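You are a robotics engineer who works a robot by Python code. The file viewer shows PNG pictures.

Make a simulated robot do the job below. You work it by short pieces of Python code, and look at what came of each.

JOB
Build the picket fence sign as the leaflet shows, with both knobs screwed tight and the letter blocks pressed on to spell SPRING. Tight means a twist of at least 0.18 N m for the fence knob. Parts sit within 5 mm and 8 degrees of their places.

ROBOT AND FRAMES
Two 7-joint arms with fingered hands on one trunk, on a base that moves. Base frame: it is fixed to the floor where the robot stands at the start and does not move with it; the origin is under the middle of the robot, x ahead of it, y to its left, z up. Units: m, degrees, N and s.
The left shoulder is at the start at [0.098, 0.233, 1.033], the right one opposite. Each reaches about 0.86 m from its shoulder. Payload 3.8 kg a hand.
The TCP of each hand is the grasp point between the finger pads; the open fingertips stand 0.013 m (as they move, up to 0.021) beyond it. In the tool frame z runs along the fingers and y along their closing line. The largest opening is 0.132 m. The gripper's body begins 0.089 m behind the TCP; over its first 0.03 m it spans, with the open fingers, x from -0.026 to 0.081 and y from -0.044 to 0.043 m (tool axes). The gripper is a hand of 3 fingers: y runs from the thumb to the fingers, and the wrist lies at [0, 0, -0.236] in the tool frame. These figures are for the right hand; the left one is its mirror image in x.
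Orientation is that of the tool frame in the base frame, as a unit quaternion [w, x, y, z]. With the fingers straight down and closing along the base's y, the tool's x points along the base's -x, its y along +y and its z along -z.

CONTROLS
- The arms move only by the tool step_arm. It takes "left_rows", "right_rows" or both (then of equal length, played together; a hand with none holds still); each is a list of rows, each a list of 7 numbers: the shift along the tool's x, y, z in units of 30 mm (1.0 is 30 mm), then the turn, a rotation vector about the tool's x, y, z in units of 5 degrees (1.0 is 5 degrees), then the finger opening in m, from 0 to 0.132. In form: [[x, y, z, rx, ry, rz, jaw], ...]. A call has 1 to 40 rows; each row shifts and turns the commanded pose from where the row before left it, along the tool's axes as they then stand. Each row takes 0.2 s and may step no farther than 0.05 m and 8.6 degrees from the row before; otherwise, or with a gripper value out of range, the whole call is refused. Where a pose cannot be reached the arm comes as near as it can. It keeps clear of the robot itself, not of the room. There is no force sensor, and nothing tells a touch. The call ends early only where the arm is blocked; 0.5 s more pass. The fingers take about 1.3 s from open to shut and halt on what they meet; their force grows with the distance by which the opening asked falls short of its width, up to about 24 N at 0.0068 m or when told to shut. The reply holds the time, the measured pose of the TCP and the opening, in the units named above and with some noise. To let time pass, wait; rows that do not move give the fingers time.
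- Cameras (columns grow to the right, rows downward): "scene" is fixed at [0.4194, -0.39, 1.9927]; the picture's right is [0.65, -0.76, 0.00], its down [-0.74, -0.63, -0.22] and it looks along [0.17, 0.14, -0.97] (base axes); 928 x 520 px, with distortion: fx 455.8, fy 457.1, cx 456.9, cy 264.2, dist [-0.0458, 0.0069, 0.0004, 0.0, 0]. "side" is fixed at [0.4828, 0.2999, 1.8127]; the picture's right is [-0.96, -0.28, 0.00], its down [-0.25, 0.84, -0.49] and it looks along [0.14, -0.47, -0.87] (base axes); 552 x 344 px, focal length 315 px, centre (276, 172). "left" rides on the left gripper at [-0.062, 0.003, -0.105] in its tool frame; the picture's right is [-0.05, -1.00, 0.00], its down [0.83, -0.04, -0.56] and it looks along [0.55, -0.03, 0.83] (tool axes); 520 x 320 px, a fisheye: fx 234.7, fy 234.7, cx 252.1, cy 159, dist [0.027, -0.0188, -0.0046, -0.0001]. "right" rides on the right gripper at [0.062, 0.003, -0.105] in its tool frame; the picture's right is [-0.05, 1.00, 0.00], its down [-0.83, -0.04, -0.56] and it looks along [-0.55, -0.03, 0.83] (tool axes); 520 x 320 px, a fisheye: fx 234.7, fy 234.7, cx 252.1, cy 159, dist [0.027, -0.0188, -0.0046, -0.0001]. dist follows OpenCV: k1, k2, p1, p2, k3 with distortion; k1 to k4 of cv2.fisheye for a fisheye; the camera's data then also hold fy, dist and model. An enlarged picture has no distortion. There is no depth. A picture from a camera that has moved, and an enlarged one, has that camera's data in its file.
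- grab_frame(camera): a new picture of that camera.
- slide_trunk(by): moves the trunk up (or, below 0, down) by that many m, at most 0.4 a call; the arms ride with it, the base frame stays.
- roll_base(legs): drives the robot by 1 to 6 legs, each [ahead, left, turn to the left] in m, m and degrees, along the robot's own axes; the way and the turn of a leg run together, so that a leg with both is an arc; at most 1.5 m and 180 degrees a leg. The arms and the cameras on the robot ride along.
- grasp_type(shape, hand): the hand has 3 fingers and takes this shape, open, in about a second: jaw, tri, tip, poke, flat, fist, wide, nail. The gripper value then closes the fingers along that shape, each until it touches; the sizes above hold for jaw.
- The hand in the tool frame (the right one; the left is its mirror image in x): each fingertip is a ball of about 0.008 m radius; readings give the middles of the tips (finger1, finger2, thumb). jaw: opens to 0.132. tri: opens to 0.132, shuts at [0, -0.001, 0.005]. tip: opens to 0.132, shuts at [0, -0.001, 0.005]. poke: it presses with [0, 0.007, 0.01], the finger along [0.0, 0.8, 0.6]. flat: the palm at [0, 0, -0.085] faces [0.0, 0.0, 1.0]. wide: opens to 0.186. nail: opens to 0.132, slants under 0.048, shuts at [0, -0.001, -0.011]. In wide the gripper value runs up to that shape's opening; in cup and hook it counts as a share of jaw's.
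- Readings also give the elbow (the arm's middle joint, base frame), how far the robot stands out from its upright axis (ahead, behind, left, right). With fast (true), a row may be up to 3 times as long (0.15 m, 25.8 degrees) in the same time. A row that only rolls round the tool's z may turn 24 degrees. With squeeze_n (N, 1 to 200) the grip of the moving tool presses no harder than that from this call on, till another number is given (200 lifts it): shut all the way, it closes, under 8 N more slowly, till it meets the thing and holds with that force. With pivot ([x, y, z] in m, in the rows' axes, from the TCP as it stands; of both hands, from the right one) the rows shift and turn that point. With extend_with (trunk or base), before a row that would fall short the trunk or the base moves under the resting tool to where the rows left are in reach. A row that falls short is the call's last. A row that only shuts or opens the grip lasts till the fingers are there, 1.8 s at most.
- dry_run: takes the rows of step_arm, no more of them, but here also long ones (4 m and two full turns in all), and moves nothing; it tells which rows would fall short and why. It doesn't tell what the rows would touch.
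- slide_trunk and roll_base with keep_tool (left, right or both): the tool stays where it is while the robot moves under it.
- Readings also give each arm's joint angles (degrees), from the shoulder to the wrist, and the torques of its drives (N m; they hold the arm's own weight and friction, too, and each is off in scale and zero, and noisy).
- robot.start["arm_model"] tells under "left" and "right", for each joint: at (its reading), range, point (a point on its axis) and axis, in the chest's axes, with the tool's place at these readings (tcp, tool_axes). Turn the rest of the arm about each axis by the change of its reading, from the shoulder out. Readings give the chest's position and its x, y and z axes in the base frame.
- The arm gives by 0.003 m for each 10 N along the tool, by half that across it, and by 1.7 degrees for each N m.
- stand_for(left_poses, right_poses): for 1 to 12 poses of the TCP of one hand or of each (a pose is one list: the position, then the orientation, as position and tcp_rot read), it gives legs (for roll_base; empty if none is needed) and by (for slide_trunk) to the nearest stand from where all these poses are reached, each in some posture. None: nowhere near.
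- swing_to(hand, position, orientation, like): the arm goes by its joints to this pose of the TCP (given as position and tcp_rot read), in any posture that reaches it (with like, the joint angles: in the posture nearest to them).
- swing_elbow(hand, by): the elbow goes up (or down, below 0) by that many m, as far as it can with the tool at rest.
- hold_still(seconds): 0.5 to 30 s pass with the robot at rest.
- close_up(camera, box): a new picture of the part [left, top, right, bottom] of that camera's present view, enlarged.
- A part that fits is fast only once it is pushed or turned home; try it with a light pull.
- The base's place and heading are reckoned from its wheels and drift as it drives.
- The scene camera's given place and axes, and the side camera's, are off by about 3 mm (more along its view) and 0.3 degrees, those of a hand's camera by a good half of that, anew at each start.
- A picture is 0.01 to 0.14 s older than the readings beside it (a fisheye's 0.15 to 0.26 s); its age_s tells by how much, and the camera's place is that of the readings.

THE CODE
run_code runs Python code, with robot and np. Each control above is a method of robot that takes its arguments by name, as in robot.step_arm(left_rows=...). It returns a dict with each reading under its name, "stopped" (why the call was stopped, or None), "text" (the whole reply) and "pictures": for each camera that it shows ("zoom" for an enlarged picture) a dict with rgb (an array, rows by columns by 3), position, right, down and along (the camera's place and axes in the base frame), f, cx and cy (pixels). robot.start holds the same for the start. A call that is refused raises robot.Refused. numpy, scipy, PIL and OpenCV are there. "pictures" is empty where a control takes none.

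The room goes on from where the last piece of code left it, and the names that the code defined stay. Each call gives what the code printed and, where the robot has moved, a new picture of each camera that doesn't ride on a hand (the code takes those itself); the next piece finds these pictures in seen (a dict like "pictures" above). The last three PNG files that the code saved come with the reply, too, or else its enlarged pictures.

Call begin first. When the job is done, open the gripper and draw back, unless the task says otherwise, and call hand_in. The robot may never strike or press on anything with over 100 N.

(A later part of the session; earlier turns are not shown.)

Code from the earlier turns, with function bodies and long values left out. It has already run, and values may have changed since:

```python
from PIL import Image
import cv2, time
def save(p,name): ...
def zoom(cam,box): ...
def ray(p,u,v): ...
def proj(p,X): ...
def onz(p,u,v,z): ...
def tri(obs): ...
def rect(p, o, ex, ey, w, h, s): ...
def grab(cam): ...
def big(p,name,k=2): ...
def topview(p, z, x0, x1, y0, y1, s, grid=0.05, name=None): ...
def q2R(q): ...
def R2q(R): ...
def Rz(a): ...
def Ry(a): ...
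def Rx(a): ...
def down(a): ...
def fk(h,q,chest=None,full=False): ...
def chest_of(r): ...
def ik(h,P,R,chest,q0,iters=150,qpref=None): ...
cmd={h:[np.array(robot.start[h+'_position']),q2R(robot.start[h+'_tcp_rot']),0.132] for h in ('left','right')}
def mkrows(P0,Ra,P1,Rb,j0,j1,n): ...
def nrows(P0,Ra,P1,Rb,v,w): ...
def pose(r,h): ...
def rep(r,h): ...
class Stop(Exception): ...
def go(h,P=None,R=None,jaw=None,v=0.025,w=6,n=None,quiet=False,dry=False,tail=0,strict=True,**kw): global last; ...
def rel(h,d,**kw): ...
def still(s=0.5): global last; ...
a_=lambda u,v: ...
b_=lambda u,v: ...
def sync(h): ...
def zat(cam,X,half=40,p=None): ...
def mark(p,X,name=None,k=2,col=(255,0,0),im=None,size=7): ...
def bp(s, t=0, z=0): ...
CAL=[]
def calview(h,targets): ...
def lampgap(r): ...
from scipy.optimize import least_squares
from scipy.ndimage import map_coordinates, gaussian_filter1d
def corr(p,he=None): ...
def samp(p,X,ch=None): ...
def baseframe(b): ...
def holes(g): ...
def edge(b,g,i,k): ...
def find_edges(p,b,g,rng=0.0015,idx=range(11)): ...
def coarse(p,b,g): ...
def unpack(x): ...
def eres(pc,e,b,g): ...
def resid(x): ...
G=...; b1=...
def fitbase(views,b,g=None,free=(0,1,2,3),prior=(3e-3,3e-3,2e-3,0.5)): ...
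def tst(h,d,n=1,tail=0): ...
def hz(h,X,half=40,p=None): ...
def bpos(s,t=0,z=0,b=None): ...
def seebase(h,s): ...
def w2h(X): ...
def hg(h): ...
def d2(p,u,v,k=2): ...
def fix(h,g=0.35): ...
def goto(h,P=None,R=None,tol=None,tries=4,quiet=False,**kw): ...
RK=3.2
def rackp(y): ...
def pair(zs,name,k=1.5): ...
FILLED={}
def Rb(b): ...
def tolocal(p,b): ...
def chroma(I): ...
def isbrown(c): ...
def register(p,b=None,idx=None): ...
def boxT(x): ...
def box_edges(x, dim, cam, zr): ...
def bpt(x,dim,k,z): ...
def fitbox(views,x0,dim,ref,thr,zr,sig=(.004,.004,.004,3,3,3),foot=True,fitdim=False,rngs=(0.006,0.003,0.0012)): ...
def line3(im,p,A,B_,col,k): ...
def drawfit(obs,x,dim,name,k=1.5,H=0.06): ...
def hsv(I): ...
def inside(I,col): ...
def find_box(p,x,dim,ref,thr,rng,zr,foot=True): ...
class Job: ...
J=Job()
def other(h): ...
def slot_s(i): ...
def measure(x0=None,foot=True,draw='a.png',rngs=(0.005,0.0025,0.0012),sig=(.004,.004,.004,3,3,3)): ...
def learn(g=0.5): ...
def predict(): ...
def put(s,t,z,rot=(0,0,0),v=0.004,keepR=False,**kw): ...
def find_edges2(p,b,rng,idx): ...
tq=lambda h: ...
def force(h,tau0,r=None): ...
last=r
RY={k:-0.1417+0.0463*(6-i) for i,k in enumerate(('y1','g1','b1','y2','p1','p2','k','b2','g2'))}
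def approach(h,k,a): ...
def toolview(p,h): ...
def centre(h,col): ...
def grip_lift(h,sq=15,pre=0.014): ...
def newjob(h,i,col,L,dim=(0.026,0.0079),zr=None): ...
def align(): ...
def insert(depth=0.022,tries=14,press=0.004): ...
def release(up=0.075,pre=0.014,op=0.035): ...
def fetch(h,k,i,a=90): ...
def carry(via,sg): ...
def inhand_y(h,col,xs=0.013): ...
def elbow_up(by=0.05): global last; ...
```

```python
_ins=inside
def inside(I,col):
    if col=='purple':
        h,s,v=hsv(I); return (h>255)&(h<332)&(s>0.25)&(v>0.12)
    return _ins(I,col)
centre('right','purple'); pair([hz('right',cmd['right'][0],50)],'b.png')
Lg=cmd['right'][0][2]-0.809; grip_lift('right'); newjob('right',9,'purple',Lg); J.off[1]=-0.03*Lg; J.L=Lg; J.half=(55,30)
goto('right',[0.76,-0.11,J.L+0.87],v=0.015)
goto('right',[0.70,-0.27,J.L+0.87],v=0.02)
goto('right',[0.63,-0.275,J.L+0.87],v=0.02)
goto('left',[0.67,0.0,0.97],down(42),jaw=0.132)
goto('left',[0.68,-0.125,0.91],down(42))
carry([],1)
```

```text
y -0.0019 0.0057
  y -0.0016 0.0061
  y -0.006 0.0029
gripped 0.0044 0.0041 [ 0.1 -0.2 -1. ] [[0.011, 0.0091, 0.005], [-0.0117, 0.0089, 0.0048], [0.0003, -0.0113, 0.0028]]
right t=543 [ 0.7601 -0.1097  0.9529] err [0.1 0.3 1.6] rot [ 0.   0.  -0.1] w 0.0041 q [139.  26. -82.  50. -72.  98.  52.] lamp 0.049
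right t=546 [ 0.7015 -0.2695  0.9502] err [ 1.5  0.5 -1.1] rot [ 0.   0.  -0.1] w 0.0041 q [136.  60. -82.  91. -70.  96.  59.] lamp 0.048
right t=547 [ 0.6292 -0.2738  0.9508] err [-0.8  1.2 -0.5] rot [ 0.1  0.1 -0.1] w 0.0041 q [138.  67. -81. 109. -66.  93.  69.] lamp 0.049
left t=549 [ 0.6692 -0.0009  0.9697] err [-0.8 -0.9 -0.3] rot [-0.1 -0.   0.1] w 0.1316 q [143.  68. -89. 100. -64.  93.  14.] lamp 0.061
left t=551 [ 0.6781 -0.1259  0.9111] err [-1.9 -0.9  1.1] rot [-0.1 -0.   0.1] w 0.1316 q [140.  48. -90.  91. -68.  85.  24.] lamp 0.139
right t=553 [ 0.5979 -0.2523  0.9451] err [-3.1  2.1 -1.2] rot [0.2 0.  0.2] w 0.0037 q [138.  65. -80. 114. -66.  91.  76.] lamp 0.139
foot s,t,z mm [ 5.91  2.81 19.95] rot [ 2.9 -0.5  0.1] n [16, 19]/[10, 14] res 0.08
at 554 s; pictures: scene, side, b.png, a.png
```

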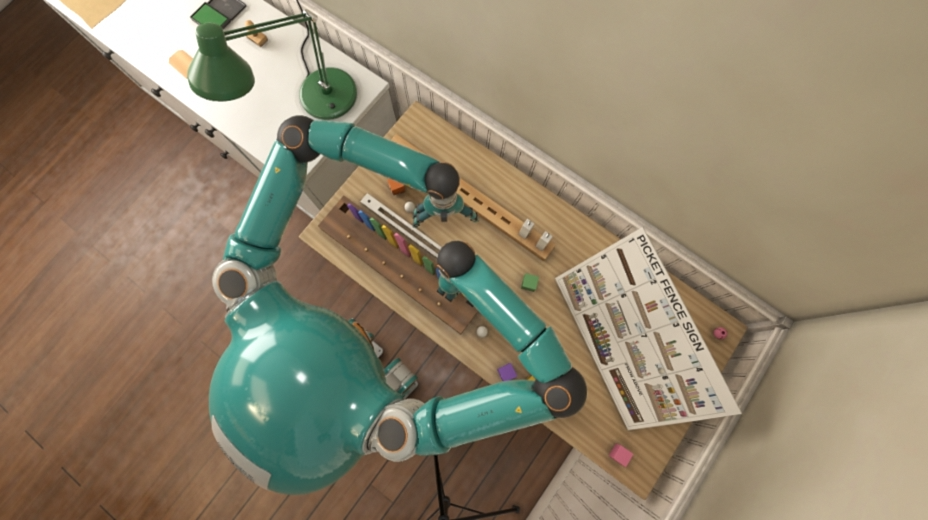

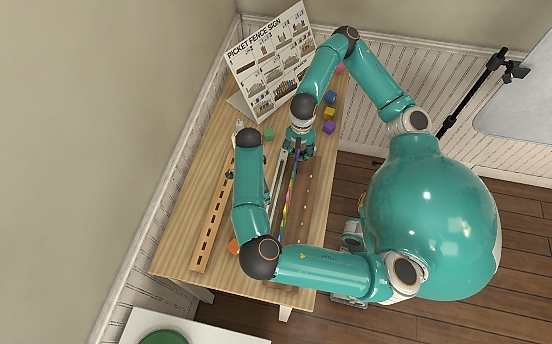

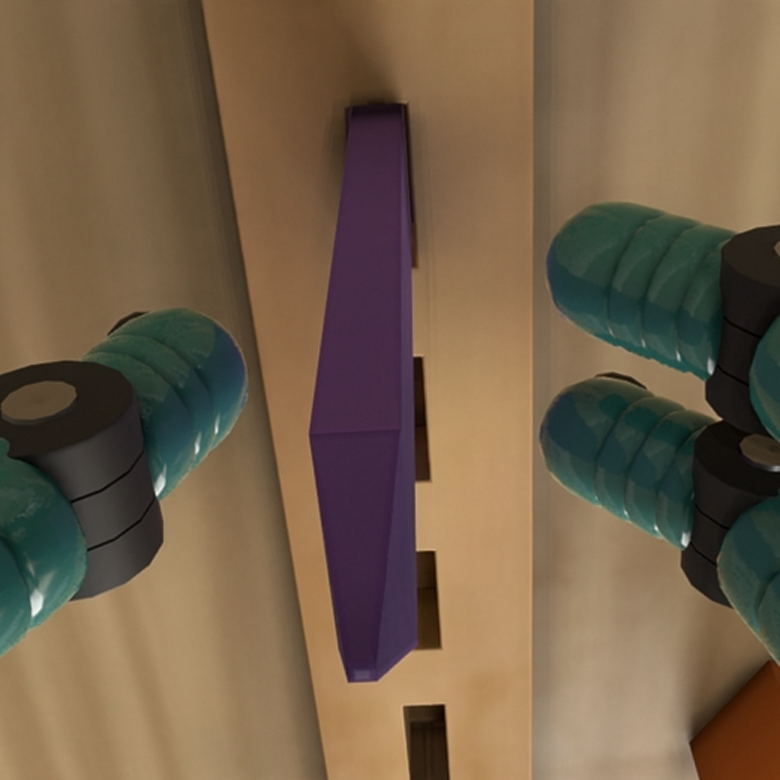

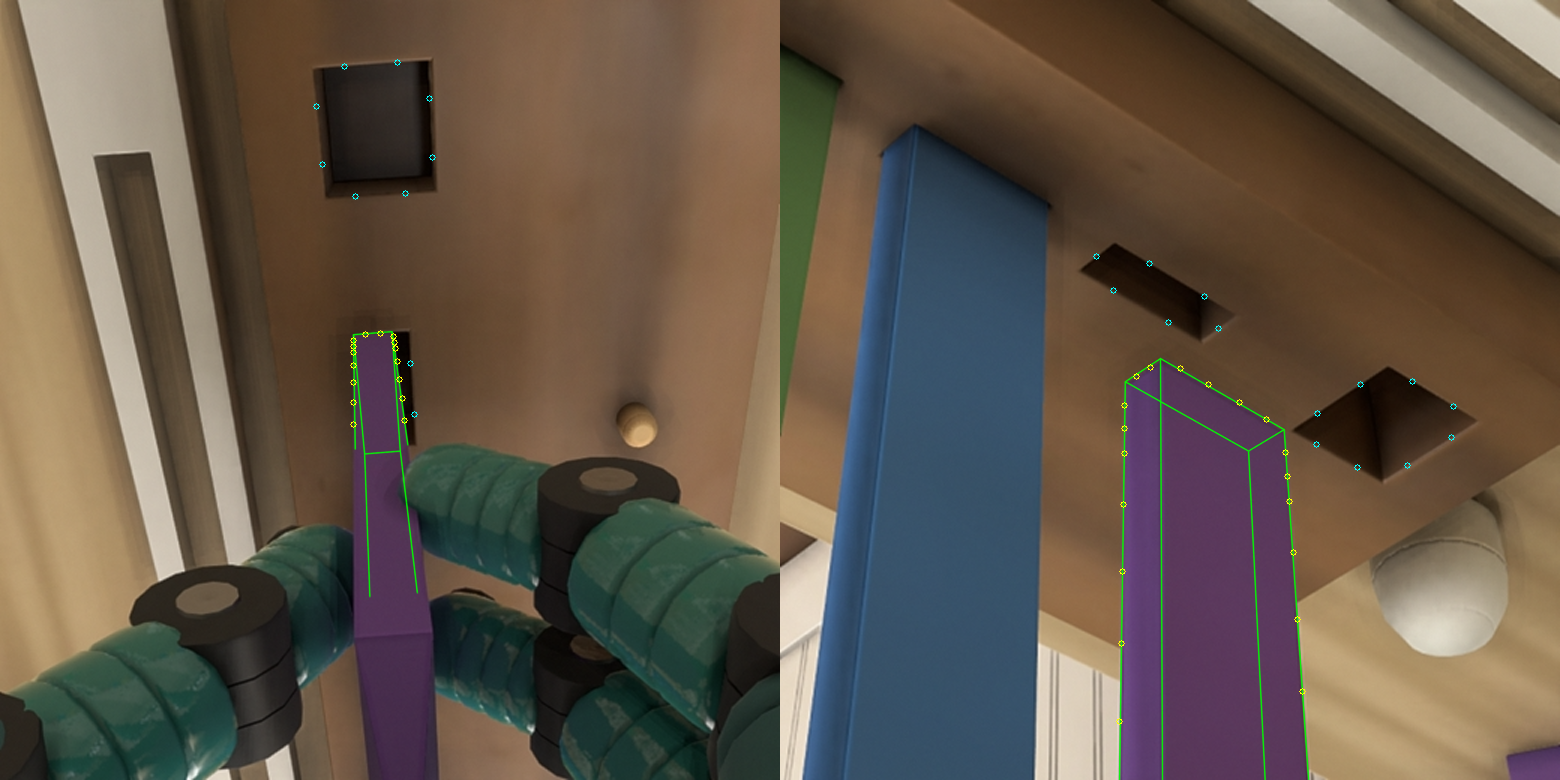

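```python
align(); print(J.inh[0]); insert(); release(up=0.085)
goto('right',[0.68,-0.30,0.975],down(RK+90),jaw=0.05)
goto('left',[0.69,-0.17,0.91],down(40))
PP={'P1':np.array([0.8072,-0.2945]),'P2':np.array([0.8103,-0.350])}
goto('right',[*PP['P2'],0.955])
z=hz('right',[*PP['P2'],0.9],45); mark(z,[[*PP[k],zz] for k in PP for zz in (0.903,0.925)],'b.png');
```

```text
foot s,t,z mm [0.74 1.93 9.1 ] rot [ 0.4 -0.1 -0. ] n [16, 20]/[11, 12] res 0.07 zhand 9.0
foot s,t,z mm [0.   0.77 3.16] rot [ 0.3 -0.4  0.5] n [16, 20]/[9, 11] res 0.07 zhand 1.6
[ 0.0009 -0.005   0.082 ]
foot s,t,z mm [ 0.15 -0.19 -3.5 ] rot [ 1.  -0.5  0.6] n [13, 13]/[8, 11] res 0.07 zhand -4.3
  try 0 F [-0.3 -0.   0.1]
  deeper F [-0.2  0.   0.1]
  z -11 [-0.1 -0.1 -0.1]  z -15 [-0.2 -0.  -0. ]  z -19 [-0.2 -0.  -0.7]  z -22 [-0.1  0.1 -3.4]  z -26 [  0.    1.4 -11.3]
foot s,t,z mm [ -0.02  -0.65 -26.  ] rot [-0.2 -0.9  1.3] n [6, 6]/[4, 10] res 0.07 zhand -22.5
foot s,t,z mm [ -0.23  -0.32 -21.51] rot [ 0.1 -0.6  1.7] n [6, 6]/[4, 10] res 0.08 zhand -22.3
right t=573 [ 0.6818 -0.2994  0.9732] err [ 1.8  0.6 -1.8] rot [-0.1 -0.4  0.2] w 0.0495 q [138.  66. -81.  96. -68.  98.  58.] lamp 0.139
left t=575 [ 0.6875 -0.1697  0.9117] err [-2.5  0.3  1.7] rot [ 0.  -0.1 -0.4] w 0.1316 q [141.  40. -91.  83. -66.  86.  21.] lamp 0.184
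right t=577 [ 0.8092 -0.3516  0.9524] err [-1.1 -1.6 -2.6] rot [ 0.  -0.2  0.2] w 0.0493 q [133.  55. -83.  60. -76. 100.  32.] lamp 0.184
at 577 s; pictures: scene, side, a.png, b.png
```

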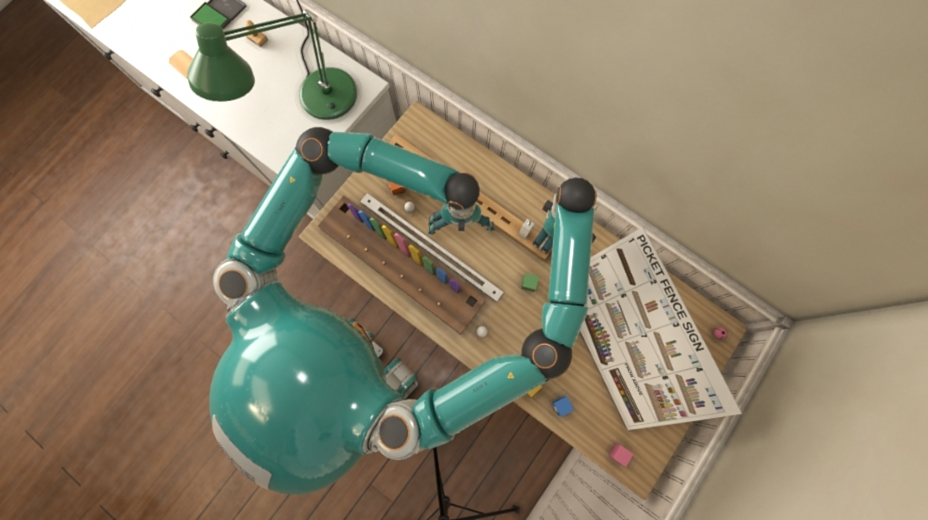

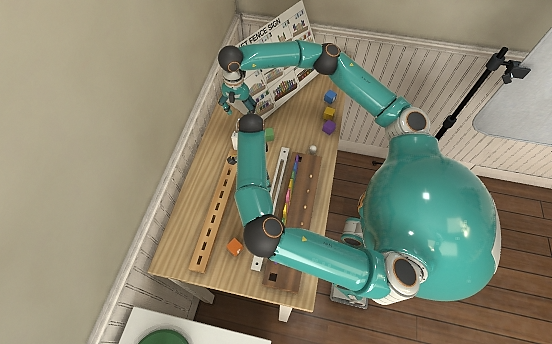

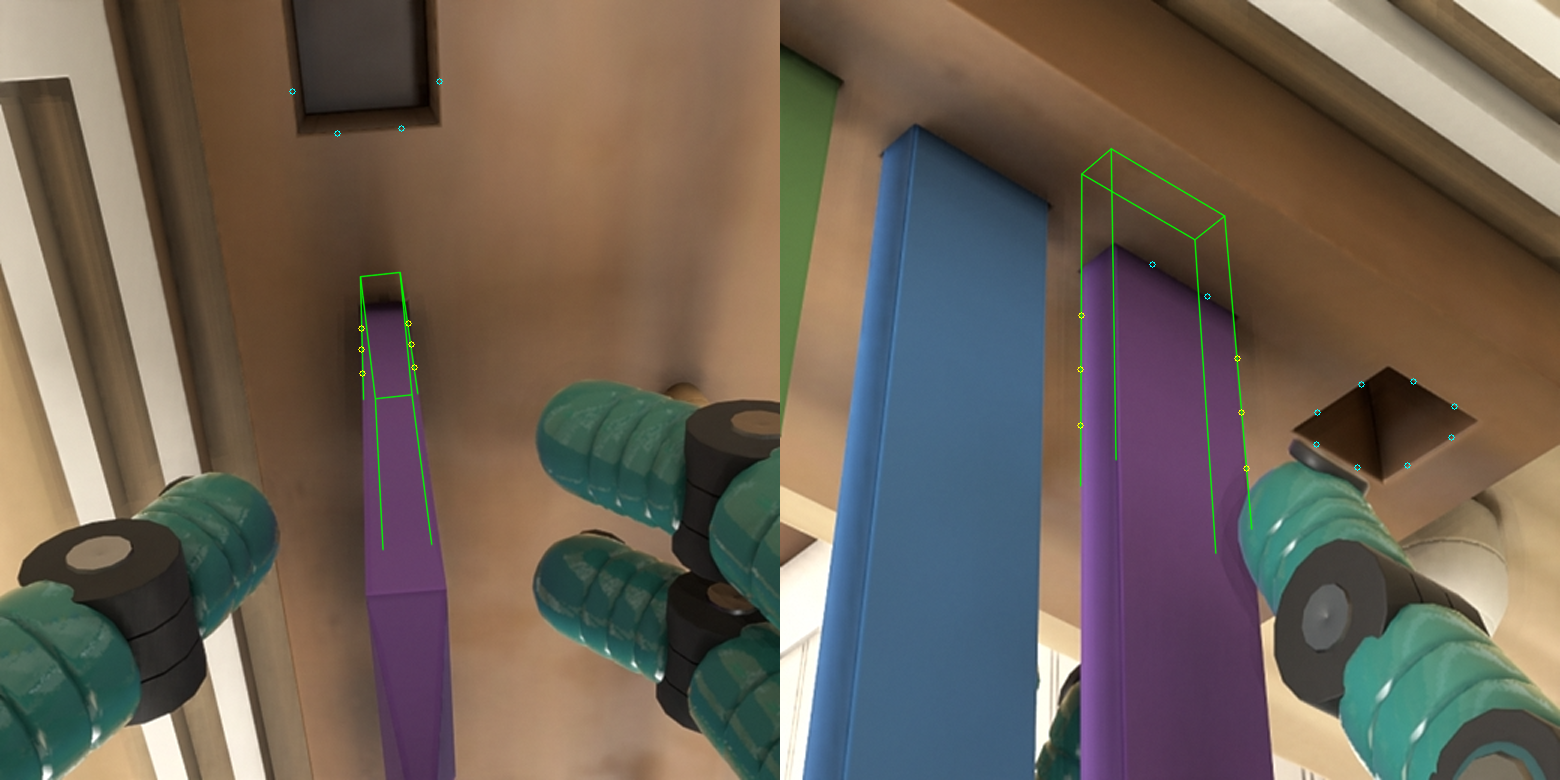

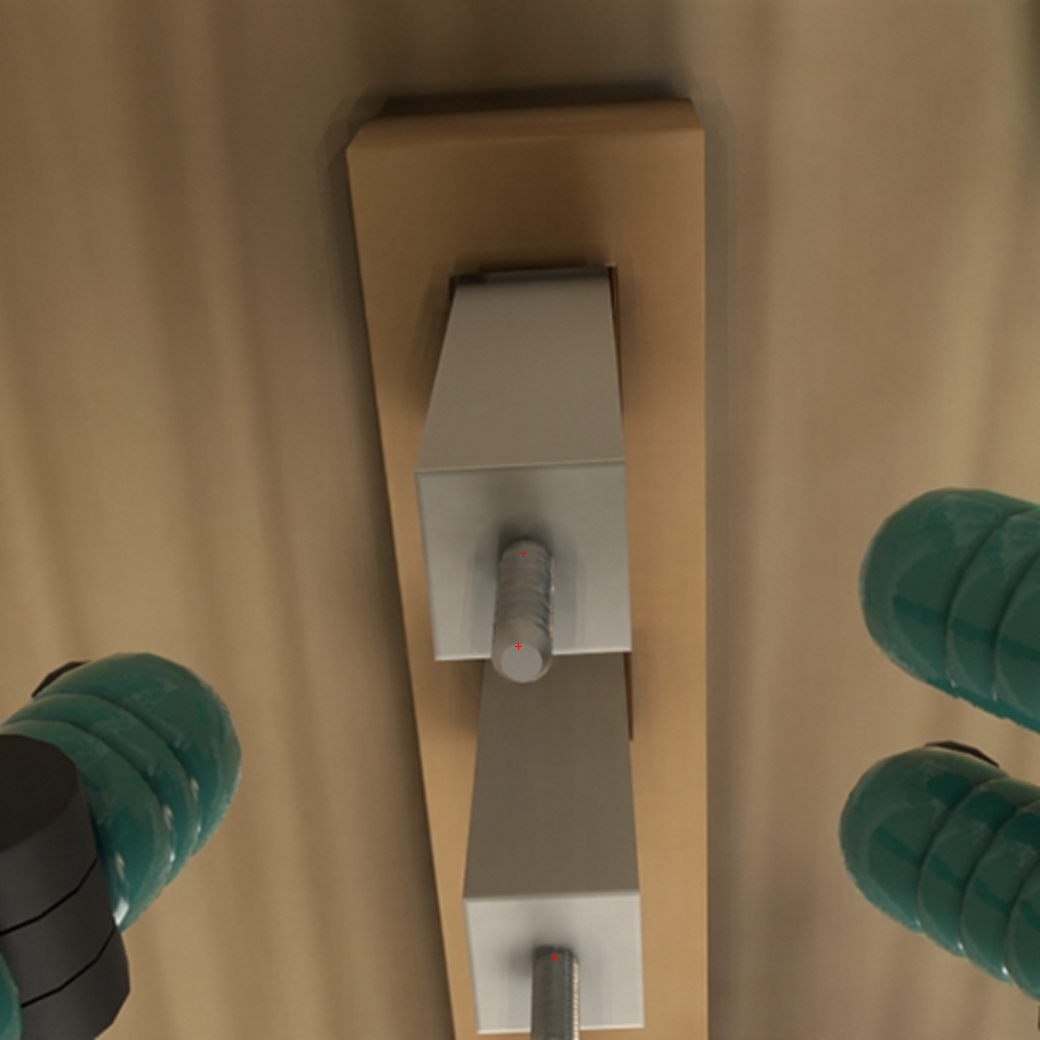

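```python
c=np.array([onz(*d2(z,u,v),0.903) for u,v in [(416,473),(625,461),(631,651),(436,660)]]); print(c,c.mean(0))
c1=np.array([onz(*d2(z,u,v),0.903) for u,v in [(464,899),(639,891),(643,1026),(479,1032)]]); print(c1,c1.mean(0))
PP['P2']=c.mean(0)[:2]; PP['P1']=c1.mean(0)[:2]
goto('right',[*PP['P2'],0.888],tol=0.0014,v=0.012)
z0=hz('right',cmd['right'][0],60)
Lg=cmd['right'][0][2]-0.809; grip_lift('right',sq=15,pre=0.03)
z1=hz('right',cmd['right'][0],60); pair([z0,z1],'a.png')
```

```text
[[ 0.8214 -0.359   0.903 ]
 [ 0.7996 -0.3603  0.903 ]
 [ 0.7984 -0.3382  0.903 ]
 [ 0.8203 -0.3371  0.903 ]] [ 0.8099 -0.3487  0.903 ]
[[ 0.8184 -0.3037  0.903 ]
 [ 0.7966 -0.305   0.903 ]
 [ 0.7954 -0.2829  0.903 ]
 [ 0.8172 -0.2818  0.903 ]] [ 0.8069 -0.2934  0.903 ]
right t=580 [ 0.8105 -0.3483  0.8879] err [ 0.6  0.4 -0.1] rot [-0.1 -0.2  0.1] w 0.0493 q [127.  56. -84.  66. -78.  93.  34.] lamp 0.184
gripped 0.0181 0.0181 [ 0.  -0.3 -0.7] [[0.0116, 0.0174, 0.0043], [-0.0123, 0.0174, 0.0052], [0.0003, -0.0168, 0.0039]]
at 586 s; pictures: scene, side, a.png
```

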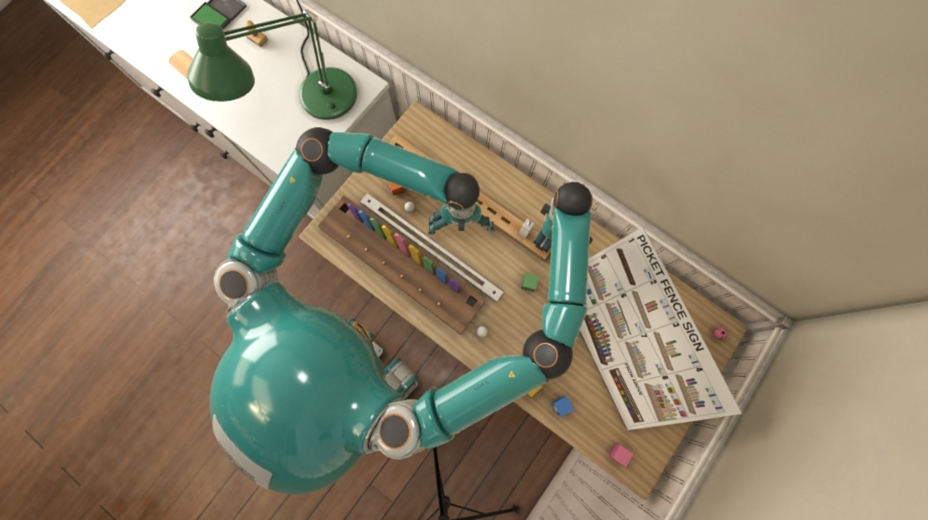

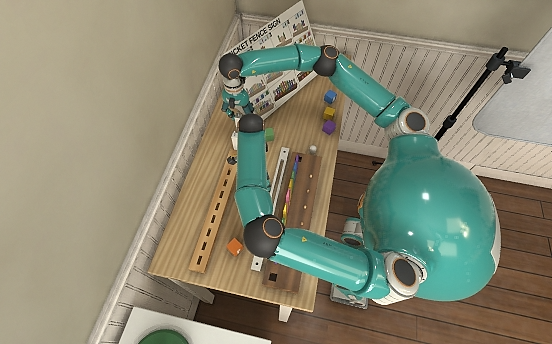

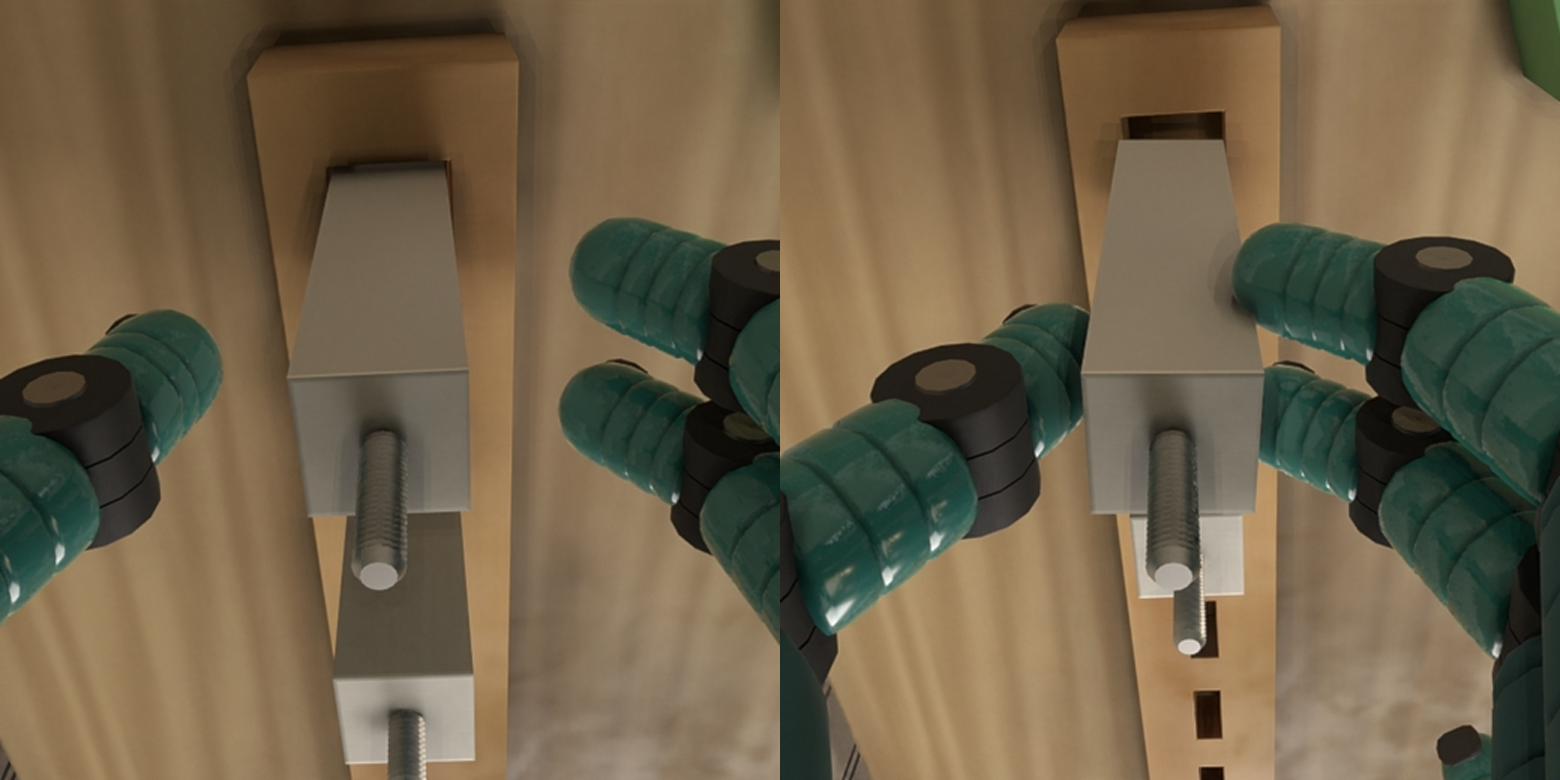

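```python
OL=dict(back=0.0265,front=0.083,end=0.2405)
def olines():
    L=[]
    for s in np.arange(-0.23,0.231,0.02):
        L.append(('back',np.array([s,OL['back'],0]),np.array([0,1.,0]),np.array([1.,0,0]))); L.append(('front',np.array([s,-OL['front'],0]),np.array([0,-1.,0]),np.array([1.,0,0])))
    for t in np.arange(-0.075,0.021,0.0095):
        for a in (1,-1): L.append(('end',np.array([a*OL['end'],t,0]),np.array([a*1.,0,0]),np.array([0,1.,0])))
    return L
def find_ol(p,b,rng):
    q=tolocal(p,b); out=[]; ds=np.arange(-rng-0.0008,rng+0.0008,0.00005); H,W=p['rgb'].shape[:2]
    for nm,c,n,t in olines():
        if (c-q['position'])@q['along']<0.03: continue
        uv=proj(q,[c,c+n*0.001,c+t*0.001])
        if not(0<uv[0,0]<W and 0<uv[0,1]<H): continue
        tt=uv[2]-uv[0]; tt/=np.linalg.norm(tt); d=uv[1]-uv[0]; res=abs(tt[0]*d[1]-tt[1]*d[0])
        if res<1.3: continue
        I=samp(q,c+np.linspace(-.003,.003,7)[:,None,None]*t+ds[None,:,None]*n)
        if np.isnan(I).any(): continue
        I=I.mean(0); gr=np.linalg.norm(gaussian_filter1d(I,0.6/res/0.05,order=1,axis=0),axis=1); j=16+np.argmax(gr[16:-16])
        if gr[j]*20/res<6 or j in (16,len(gr)-17): continue
        ho,so,vo=hsv(I[j-16:j-10].mean(0)); h2,s2,v2=hsv(I[j+10:j+16].mean(0))
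        if not(5<ho<30 and 0.15<so<0.7 and vo>0.15 and 5<h2<45): continue
        out.append((nm,c,n,proj(q,c+ds[j]*n)[0],res,ds[j]))
    return out
acc={k:[] for k in OL}; FS=dict(FILLED)
REG=[]
for p in CAL:
    if p['f']<500: continue
    q=register(corr(p),idx=range(11)); REG.append(q)
    if q['ne']<15: continue
    for nm,c,n,uv,res,d in find_ol(corr(p),q['b'],0.002):
        if res>2: acc[nm].append(d)
for k in OL: print(k,len(acc[k]),np.percentile(acc[k],[10,25,50,75,90])*1e3)
for k in OL: OL[k]+=np.median(acc[k])
print(OL)
def register(p,b=None,idx=None,pr=(2e-3,2e-3,1e-3,0.15)):
    b_=(b1 if b is None else b).copy(); b=b_.copy(); idx=[i for i in range(11) if i not in FILLED] if idx is None else idx; pr=np.array(pr)
    for rng in (0.0025,0.0012,0.0006):
        e=find_edges2(p,b,rng,idx); o=find_ol(p,b,rng)
        if len(e)+len(o)<2: break
        rays=[ray(p,*uv) for _,_,_,uv,_,_ in o]
        def f(d):
            bb=b_+d*pr; R=Rb(bb); r=eres(p,e,bb,G)
            for (nm,c,n,uv,res,_),(ro,rd) in zip(o,rays):
                X=ro+rd*(bb[2]-ro[2])/rd[2]; r.append((R.T@(X-bb[:3])-c)@n*1000*min(1,res/3)*0.7)
            return np.r_[r,d*0.1]
        b=b_+least_squares(f,(b-b_)/pr,loss='soft_l1',f_scale=0.1).x*pr
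    q=tolocal(p,b); q['b']=b; q['ne']=len(e)+len(o); q['e']=e+[(0,0,x[3],0) for x in o]
    return q
newjob('right',10,'white',Lg,dim=(0.022,0.022)); J.L=Lg; J.half=(70,36); J.off[1]=-0.001
goto('right',[0.76,-0.345,J.L+0.865],v=0.015)
goto('right',[0.64,-0.325,J.L+0.865],down(b1[3]+90),v=0.02)
put(0.003,0,0.02,v=0.01); measure(rngs=(0.006,0.003,0.0012));
```

```text
back 315 [0.2  0.3  0.4  0.45 0.5 ]
front 183 [-0.1   0.05  0.15  0.25  0.45]
end 11 [0.3   0.375 0.4   0.925 1.4  ]
{'back': np.float64(0.026900000000000007), 'front': np.float64(0.08315000000000002), 'end': np.float64(0.2409)}
right t=588 [ 0.7597 -0.3474  0.9412] err [-0.3 -2.4 -2.8] rot [0.1 0.4 0. ] w 0.0181 q [133.  63. -84.  78. -73.  97.  42.] lamp 0.183
right t=590 [ 0.6402 -0.3249  0.9445] err [0.2 0.1 0.5] rot [ 0.1 -0.1  0. ] w 0.0181 q [136.  74. -81. 109. -67.  94.  62.] lamp 0.183
foot s,t,z mm [ 1.49 -0.63 19.54] rot [-0.2 -1.  -3. ] n [5, 8]/[20, 18] res 0.07
at 592 s; pictures: scene, side, a.png
```

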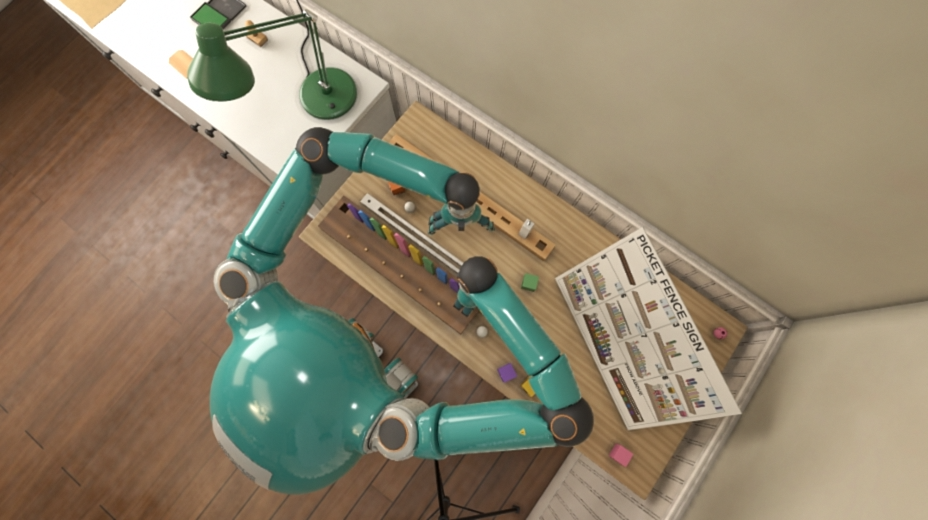

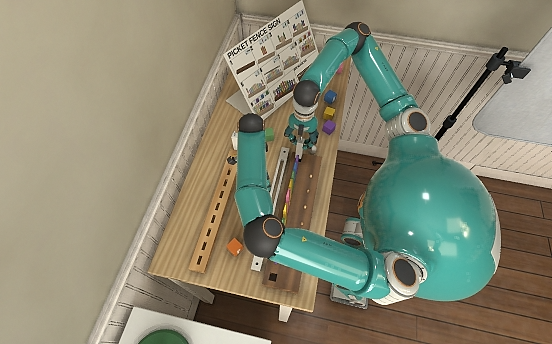

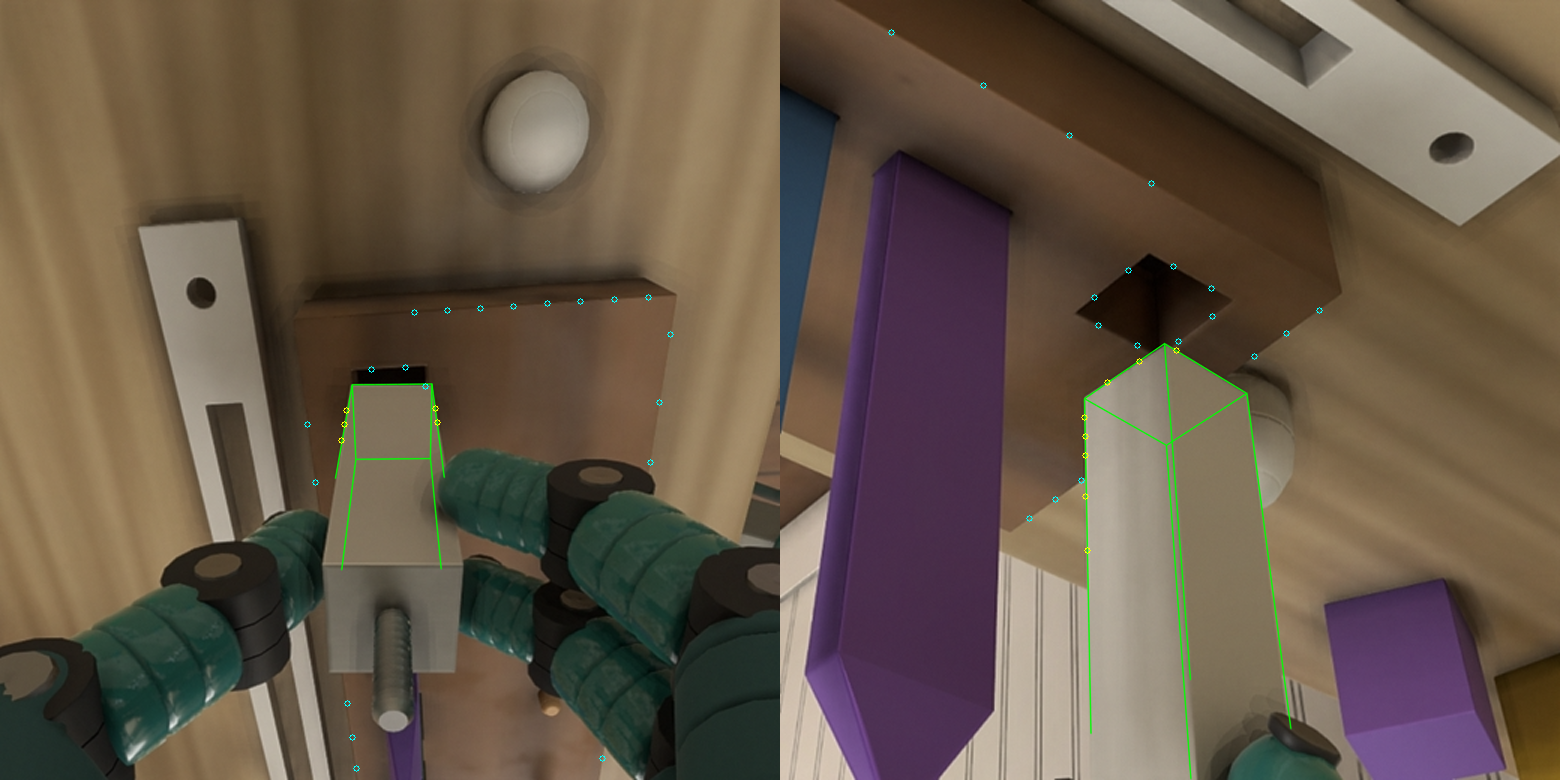

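```python
_ins2=inside
def inside(I,col):
    if col=='white':
        h,s,v=hsv(I); return (((s<0.37)&(h>26)&(h<70))|(s<0.14))&(v>0.3)
    return _ins2(I,col)
measure(J.x); align(); print(J.inh[0]); insert(depth=0.026)
```

```text
foot s,t,z mm [ 1.39 -0.4  19.68] rot [ 0.6 -0.8 -3. ] n [14, 10]/[20, 18] res 0.09
foot s,t,z mm [-1.09  0.59  9.3 ] rot [ 0.2  0.  -0.6] n [14, 15]/[18, 12] res 0.05 zhand 8.0
foot s,t,z mm [-1.6  -0.31  3.37] rot [-0.2  0.5 -0.5] n [14, 14]/[19, 11] res 0.05 zhand 4.2
[-0.0017  0.0011  0.0803]
foot s,t,z mm [ 0.02  0.11 -3.33] rot [ 0.5 -0.3  1.9] n [11, 7]/[17, 8] res 0.19 zhand -3.8
  try 0 F [-0.1 -0.2 -0.3]
  deeper F [-0.  -0.1 -0.9]
  z -11 [-0.1 -0.1 -0.3]  z -15 [-0.1 -0.2 -1. ]  z -19 [-0.6 -0.5 -0.6]  z -23 [ 0.2 -0.7 -6.5]  z -26 [  0.6  -0.8 -10.6]
foot s,t,z mm [ -1.89   0.84 -26.01] rot [1.6 1.9 0. ] n [4, 4]/[18, 7] res 0.18 zhand -21.7
at 604 s; pictures: scene, side, a.png
```

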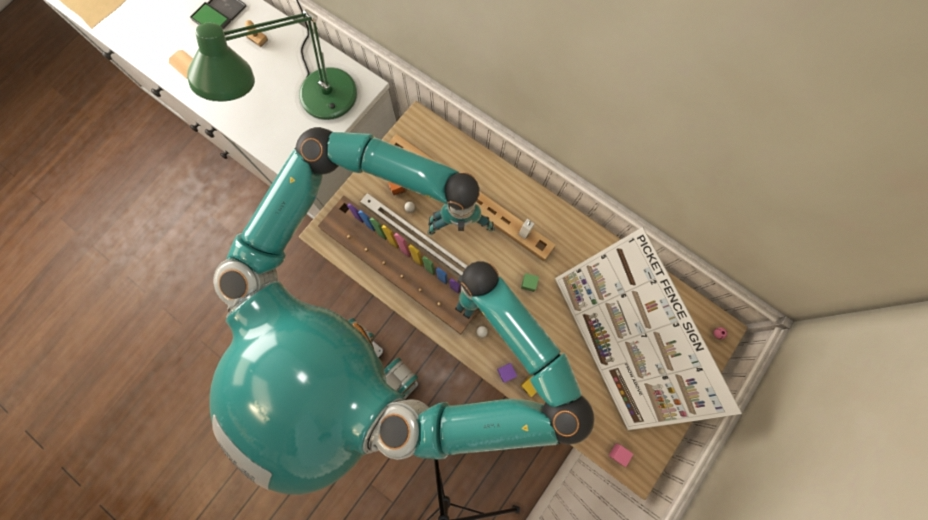

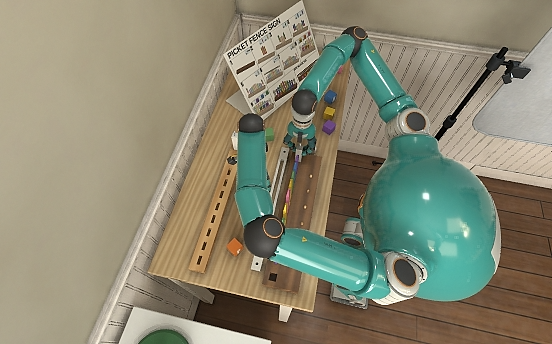

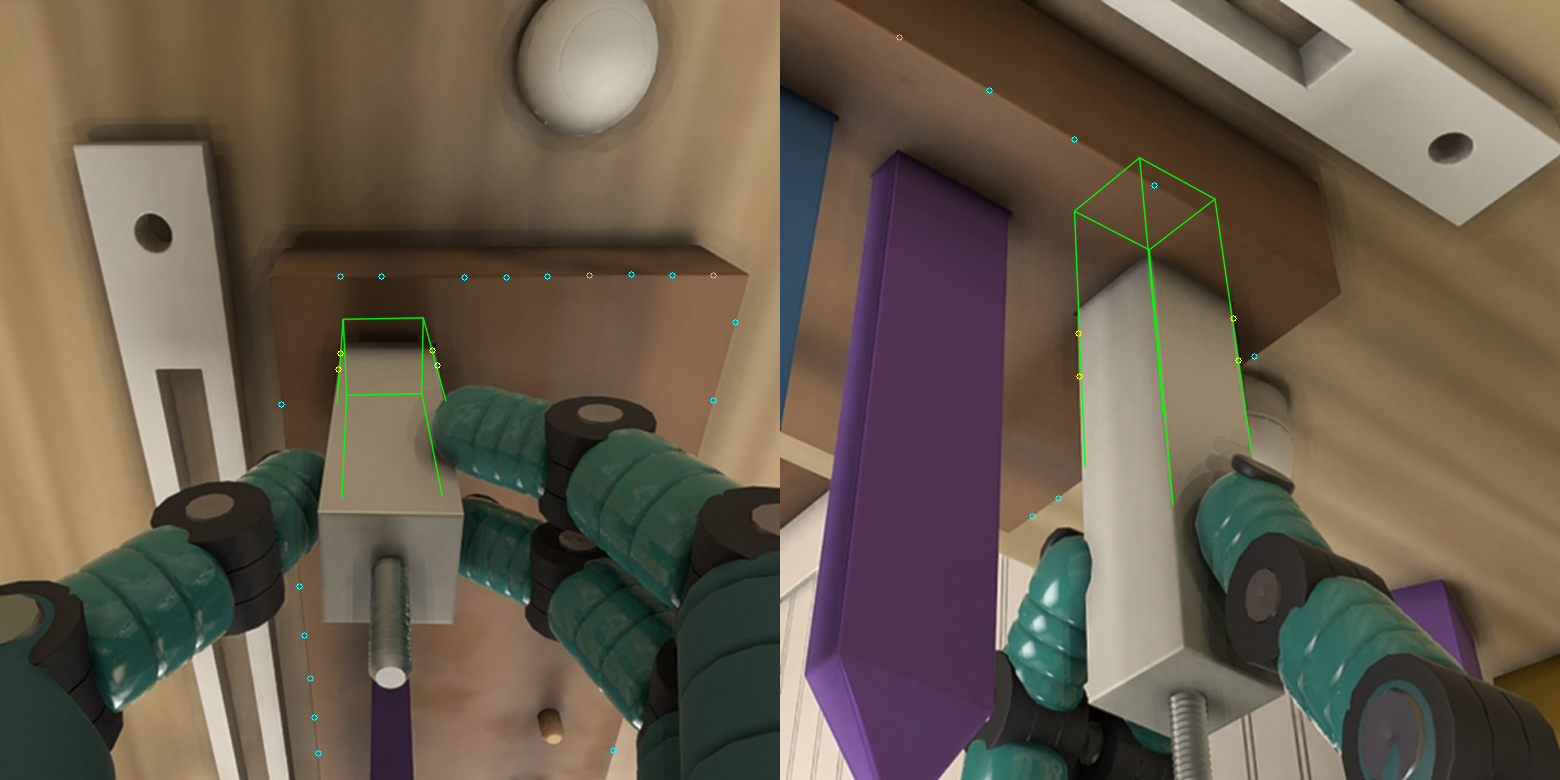

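```python
put(0,0,-0.0225,keepR=True)
ims=[]
for q in REG:
    for i in (0,10):
        s,L,W=holes(G)[i]; uv=proj(q,[[s,0,0]])[0]
        if not(25<uv[0]<495 and 25<uv[1]<495) or q['ne']<12: continue
        c=q['position']-[s,0,0]
        for n,t in (((1,0,0),(0,1,0)),((-1,0,0),(0,1,0)),((0,1,0),(1,0,0)),((0,-1,0),(1,0,0))):
            n=np.array(n,float);t=np.array(t,float); sl=-(c@n-L/2)/c[2]
            if 0.15<sl<0.7:
                im=rect(q,np.array([s,0,0.003])+n*L/2-t*L/2,t,[0,0,-1],L,0.04,5000); im=(255*(im/255.)**0.45).astype(np.uint8).copy()
                for d in (0,0.022,0.026): cv2.line(im,(0,int((d+.003)*5000)),(15,int((d+.003)*5000)),(0,255,0),1)
                cv2.putText(im,'%d %d %.2f'%(q['k'],i,sl),(2,195),0,0.4,(255,255,0)); ims.append(im)
print(len(ims)); Image.fromarray(cv2.resize(np.hstack(ims[:8]),None,fx=1.6,fy=1.6)).save('a.png')
```

```text
14
at 605 s; pictures: scene, side, a.png
```

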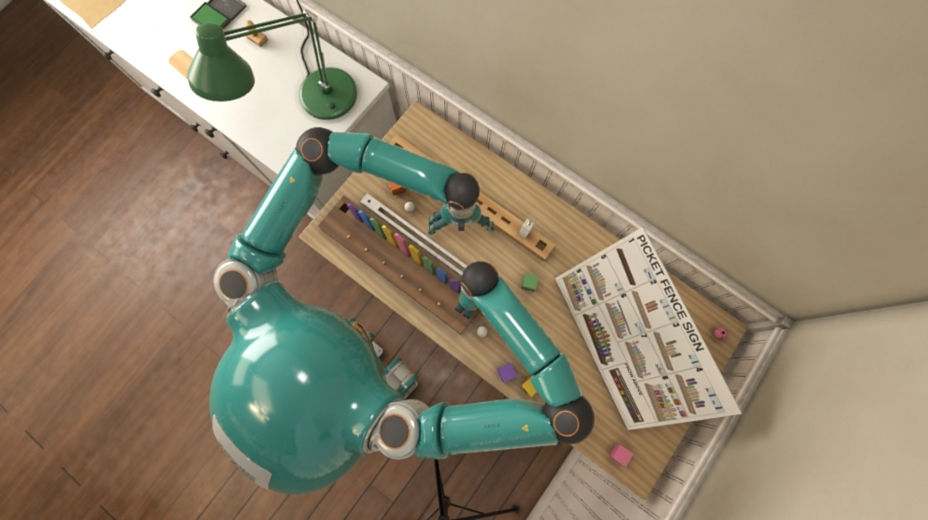

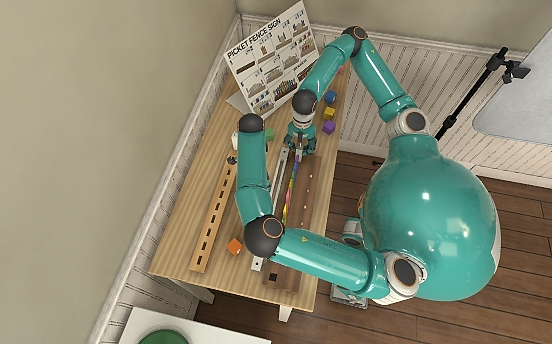

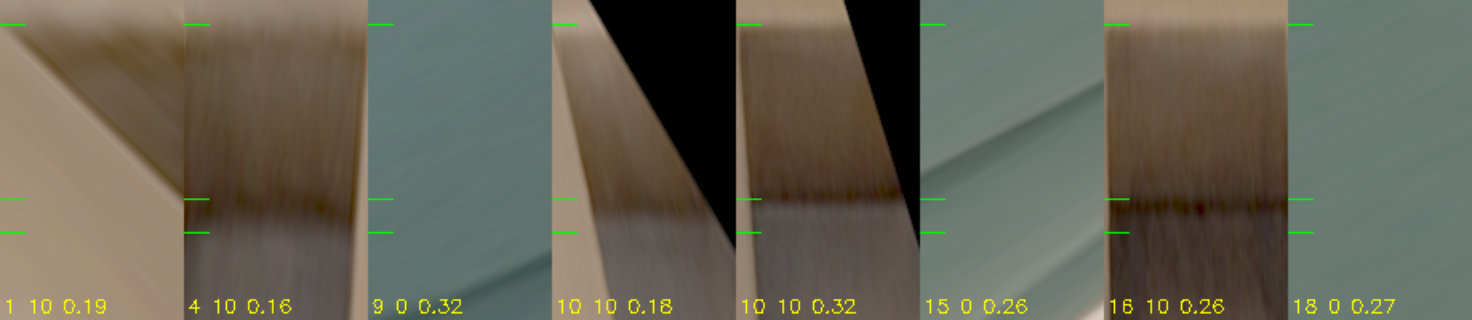

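```python
release(up=0.08,pre=0.03,op=0.05)
goto('left',[0.68,-0.10,0.98],down(60),jaw=0.04)
goto('left',[0.67,0.02,0.98],down(90)); elbow_up(0.04)
goto('left',[0.64,0.08,0.98],down(100))
goto('left',[0.60,0.13,0.98],down(110))
goto('left',[0.55,0.17,0.98],down(120))
goto('left',[0.50,0.21,0.96],down(130))
goto('left',[0.45,0.24,0.92],down(135)); go('left',jaw=0.132,quiet=True); still()
big(grab('left'),'b.png')
```

```text
foot s,t,z mm [ -0.6   -0.34 -22.52] rot [ 0.4 -0.1  0.8] n [4, 4]/[22, 7] res 0.12 zhand -21.5
left t=611 [ 0.68   -0.1018  0.9798] err [ 0.  -1.8 -0.2] rot [ 0.2 -0.1 -0.4] w 0.0428 q [147.  52. -90.  88. -62.  92.  36.] lamp 0.139
left t=613 [0.6698 0.0219 0.9797] err [-0.2  1.9 -0.3] rot [ 0.1 -0.1 -0.2] w 0.0387 q [149.  71. -95. 100. -62.  92.  58.] lamp 0.065
elbow [0.4682, 0.2446, 1.2248] 0.101
left t=616 [0.6406 0.0798 0.9776] err [ 0.6 -0.2 -2.4] rot [-0.2 -0.   0.1] w 0.0387 q [ 159.   82. -107.  107.  -60.   90.   63.] lamp 0.067
left t=618 [0.5995 0.129  0.9794] err [-0.5 -1.  -0.6] rot [0.2 0.  0.2] w 0.0387 q [154.  94. -99. 116. -62.  97.  73.] lamp 0.057
left t=619 [0.5489 0.1668 0.9817] err [-1.1 -3.2  1.7] rot [-0.1 -0.1 -0. ] w 0.0387 q [155. 105. -94. 123. -61. 103.  82.] lamp 0.064
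left t=621 [0.5026 0.2116 0.9609] err [2.6 1.6 0.9] rot [-0.  -0.1 -0.2] w 0.0387 q [148. 118. -88. 131. -62. 105.  86.] lamp 0.074
left t=622 [0.4492 0.2438 0.9195] err [-0.8  3.8 -0.5] rot [0.2 0.3 0.1] w 0.0387 q [142. 133. -87. 140. -66. 103.  84.] lamp 0.084
at 624 s; pictures: scene, side, a.png, b.png
```

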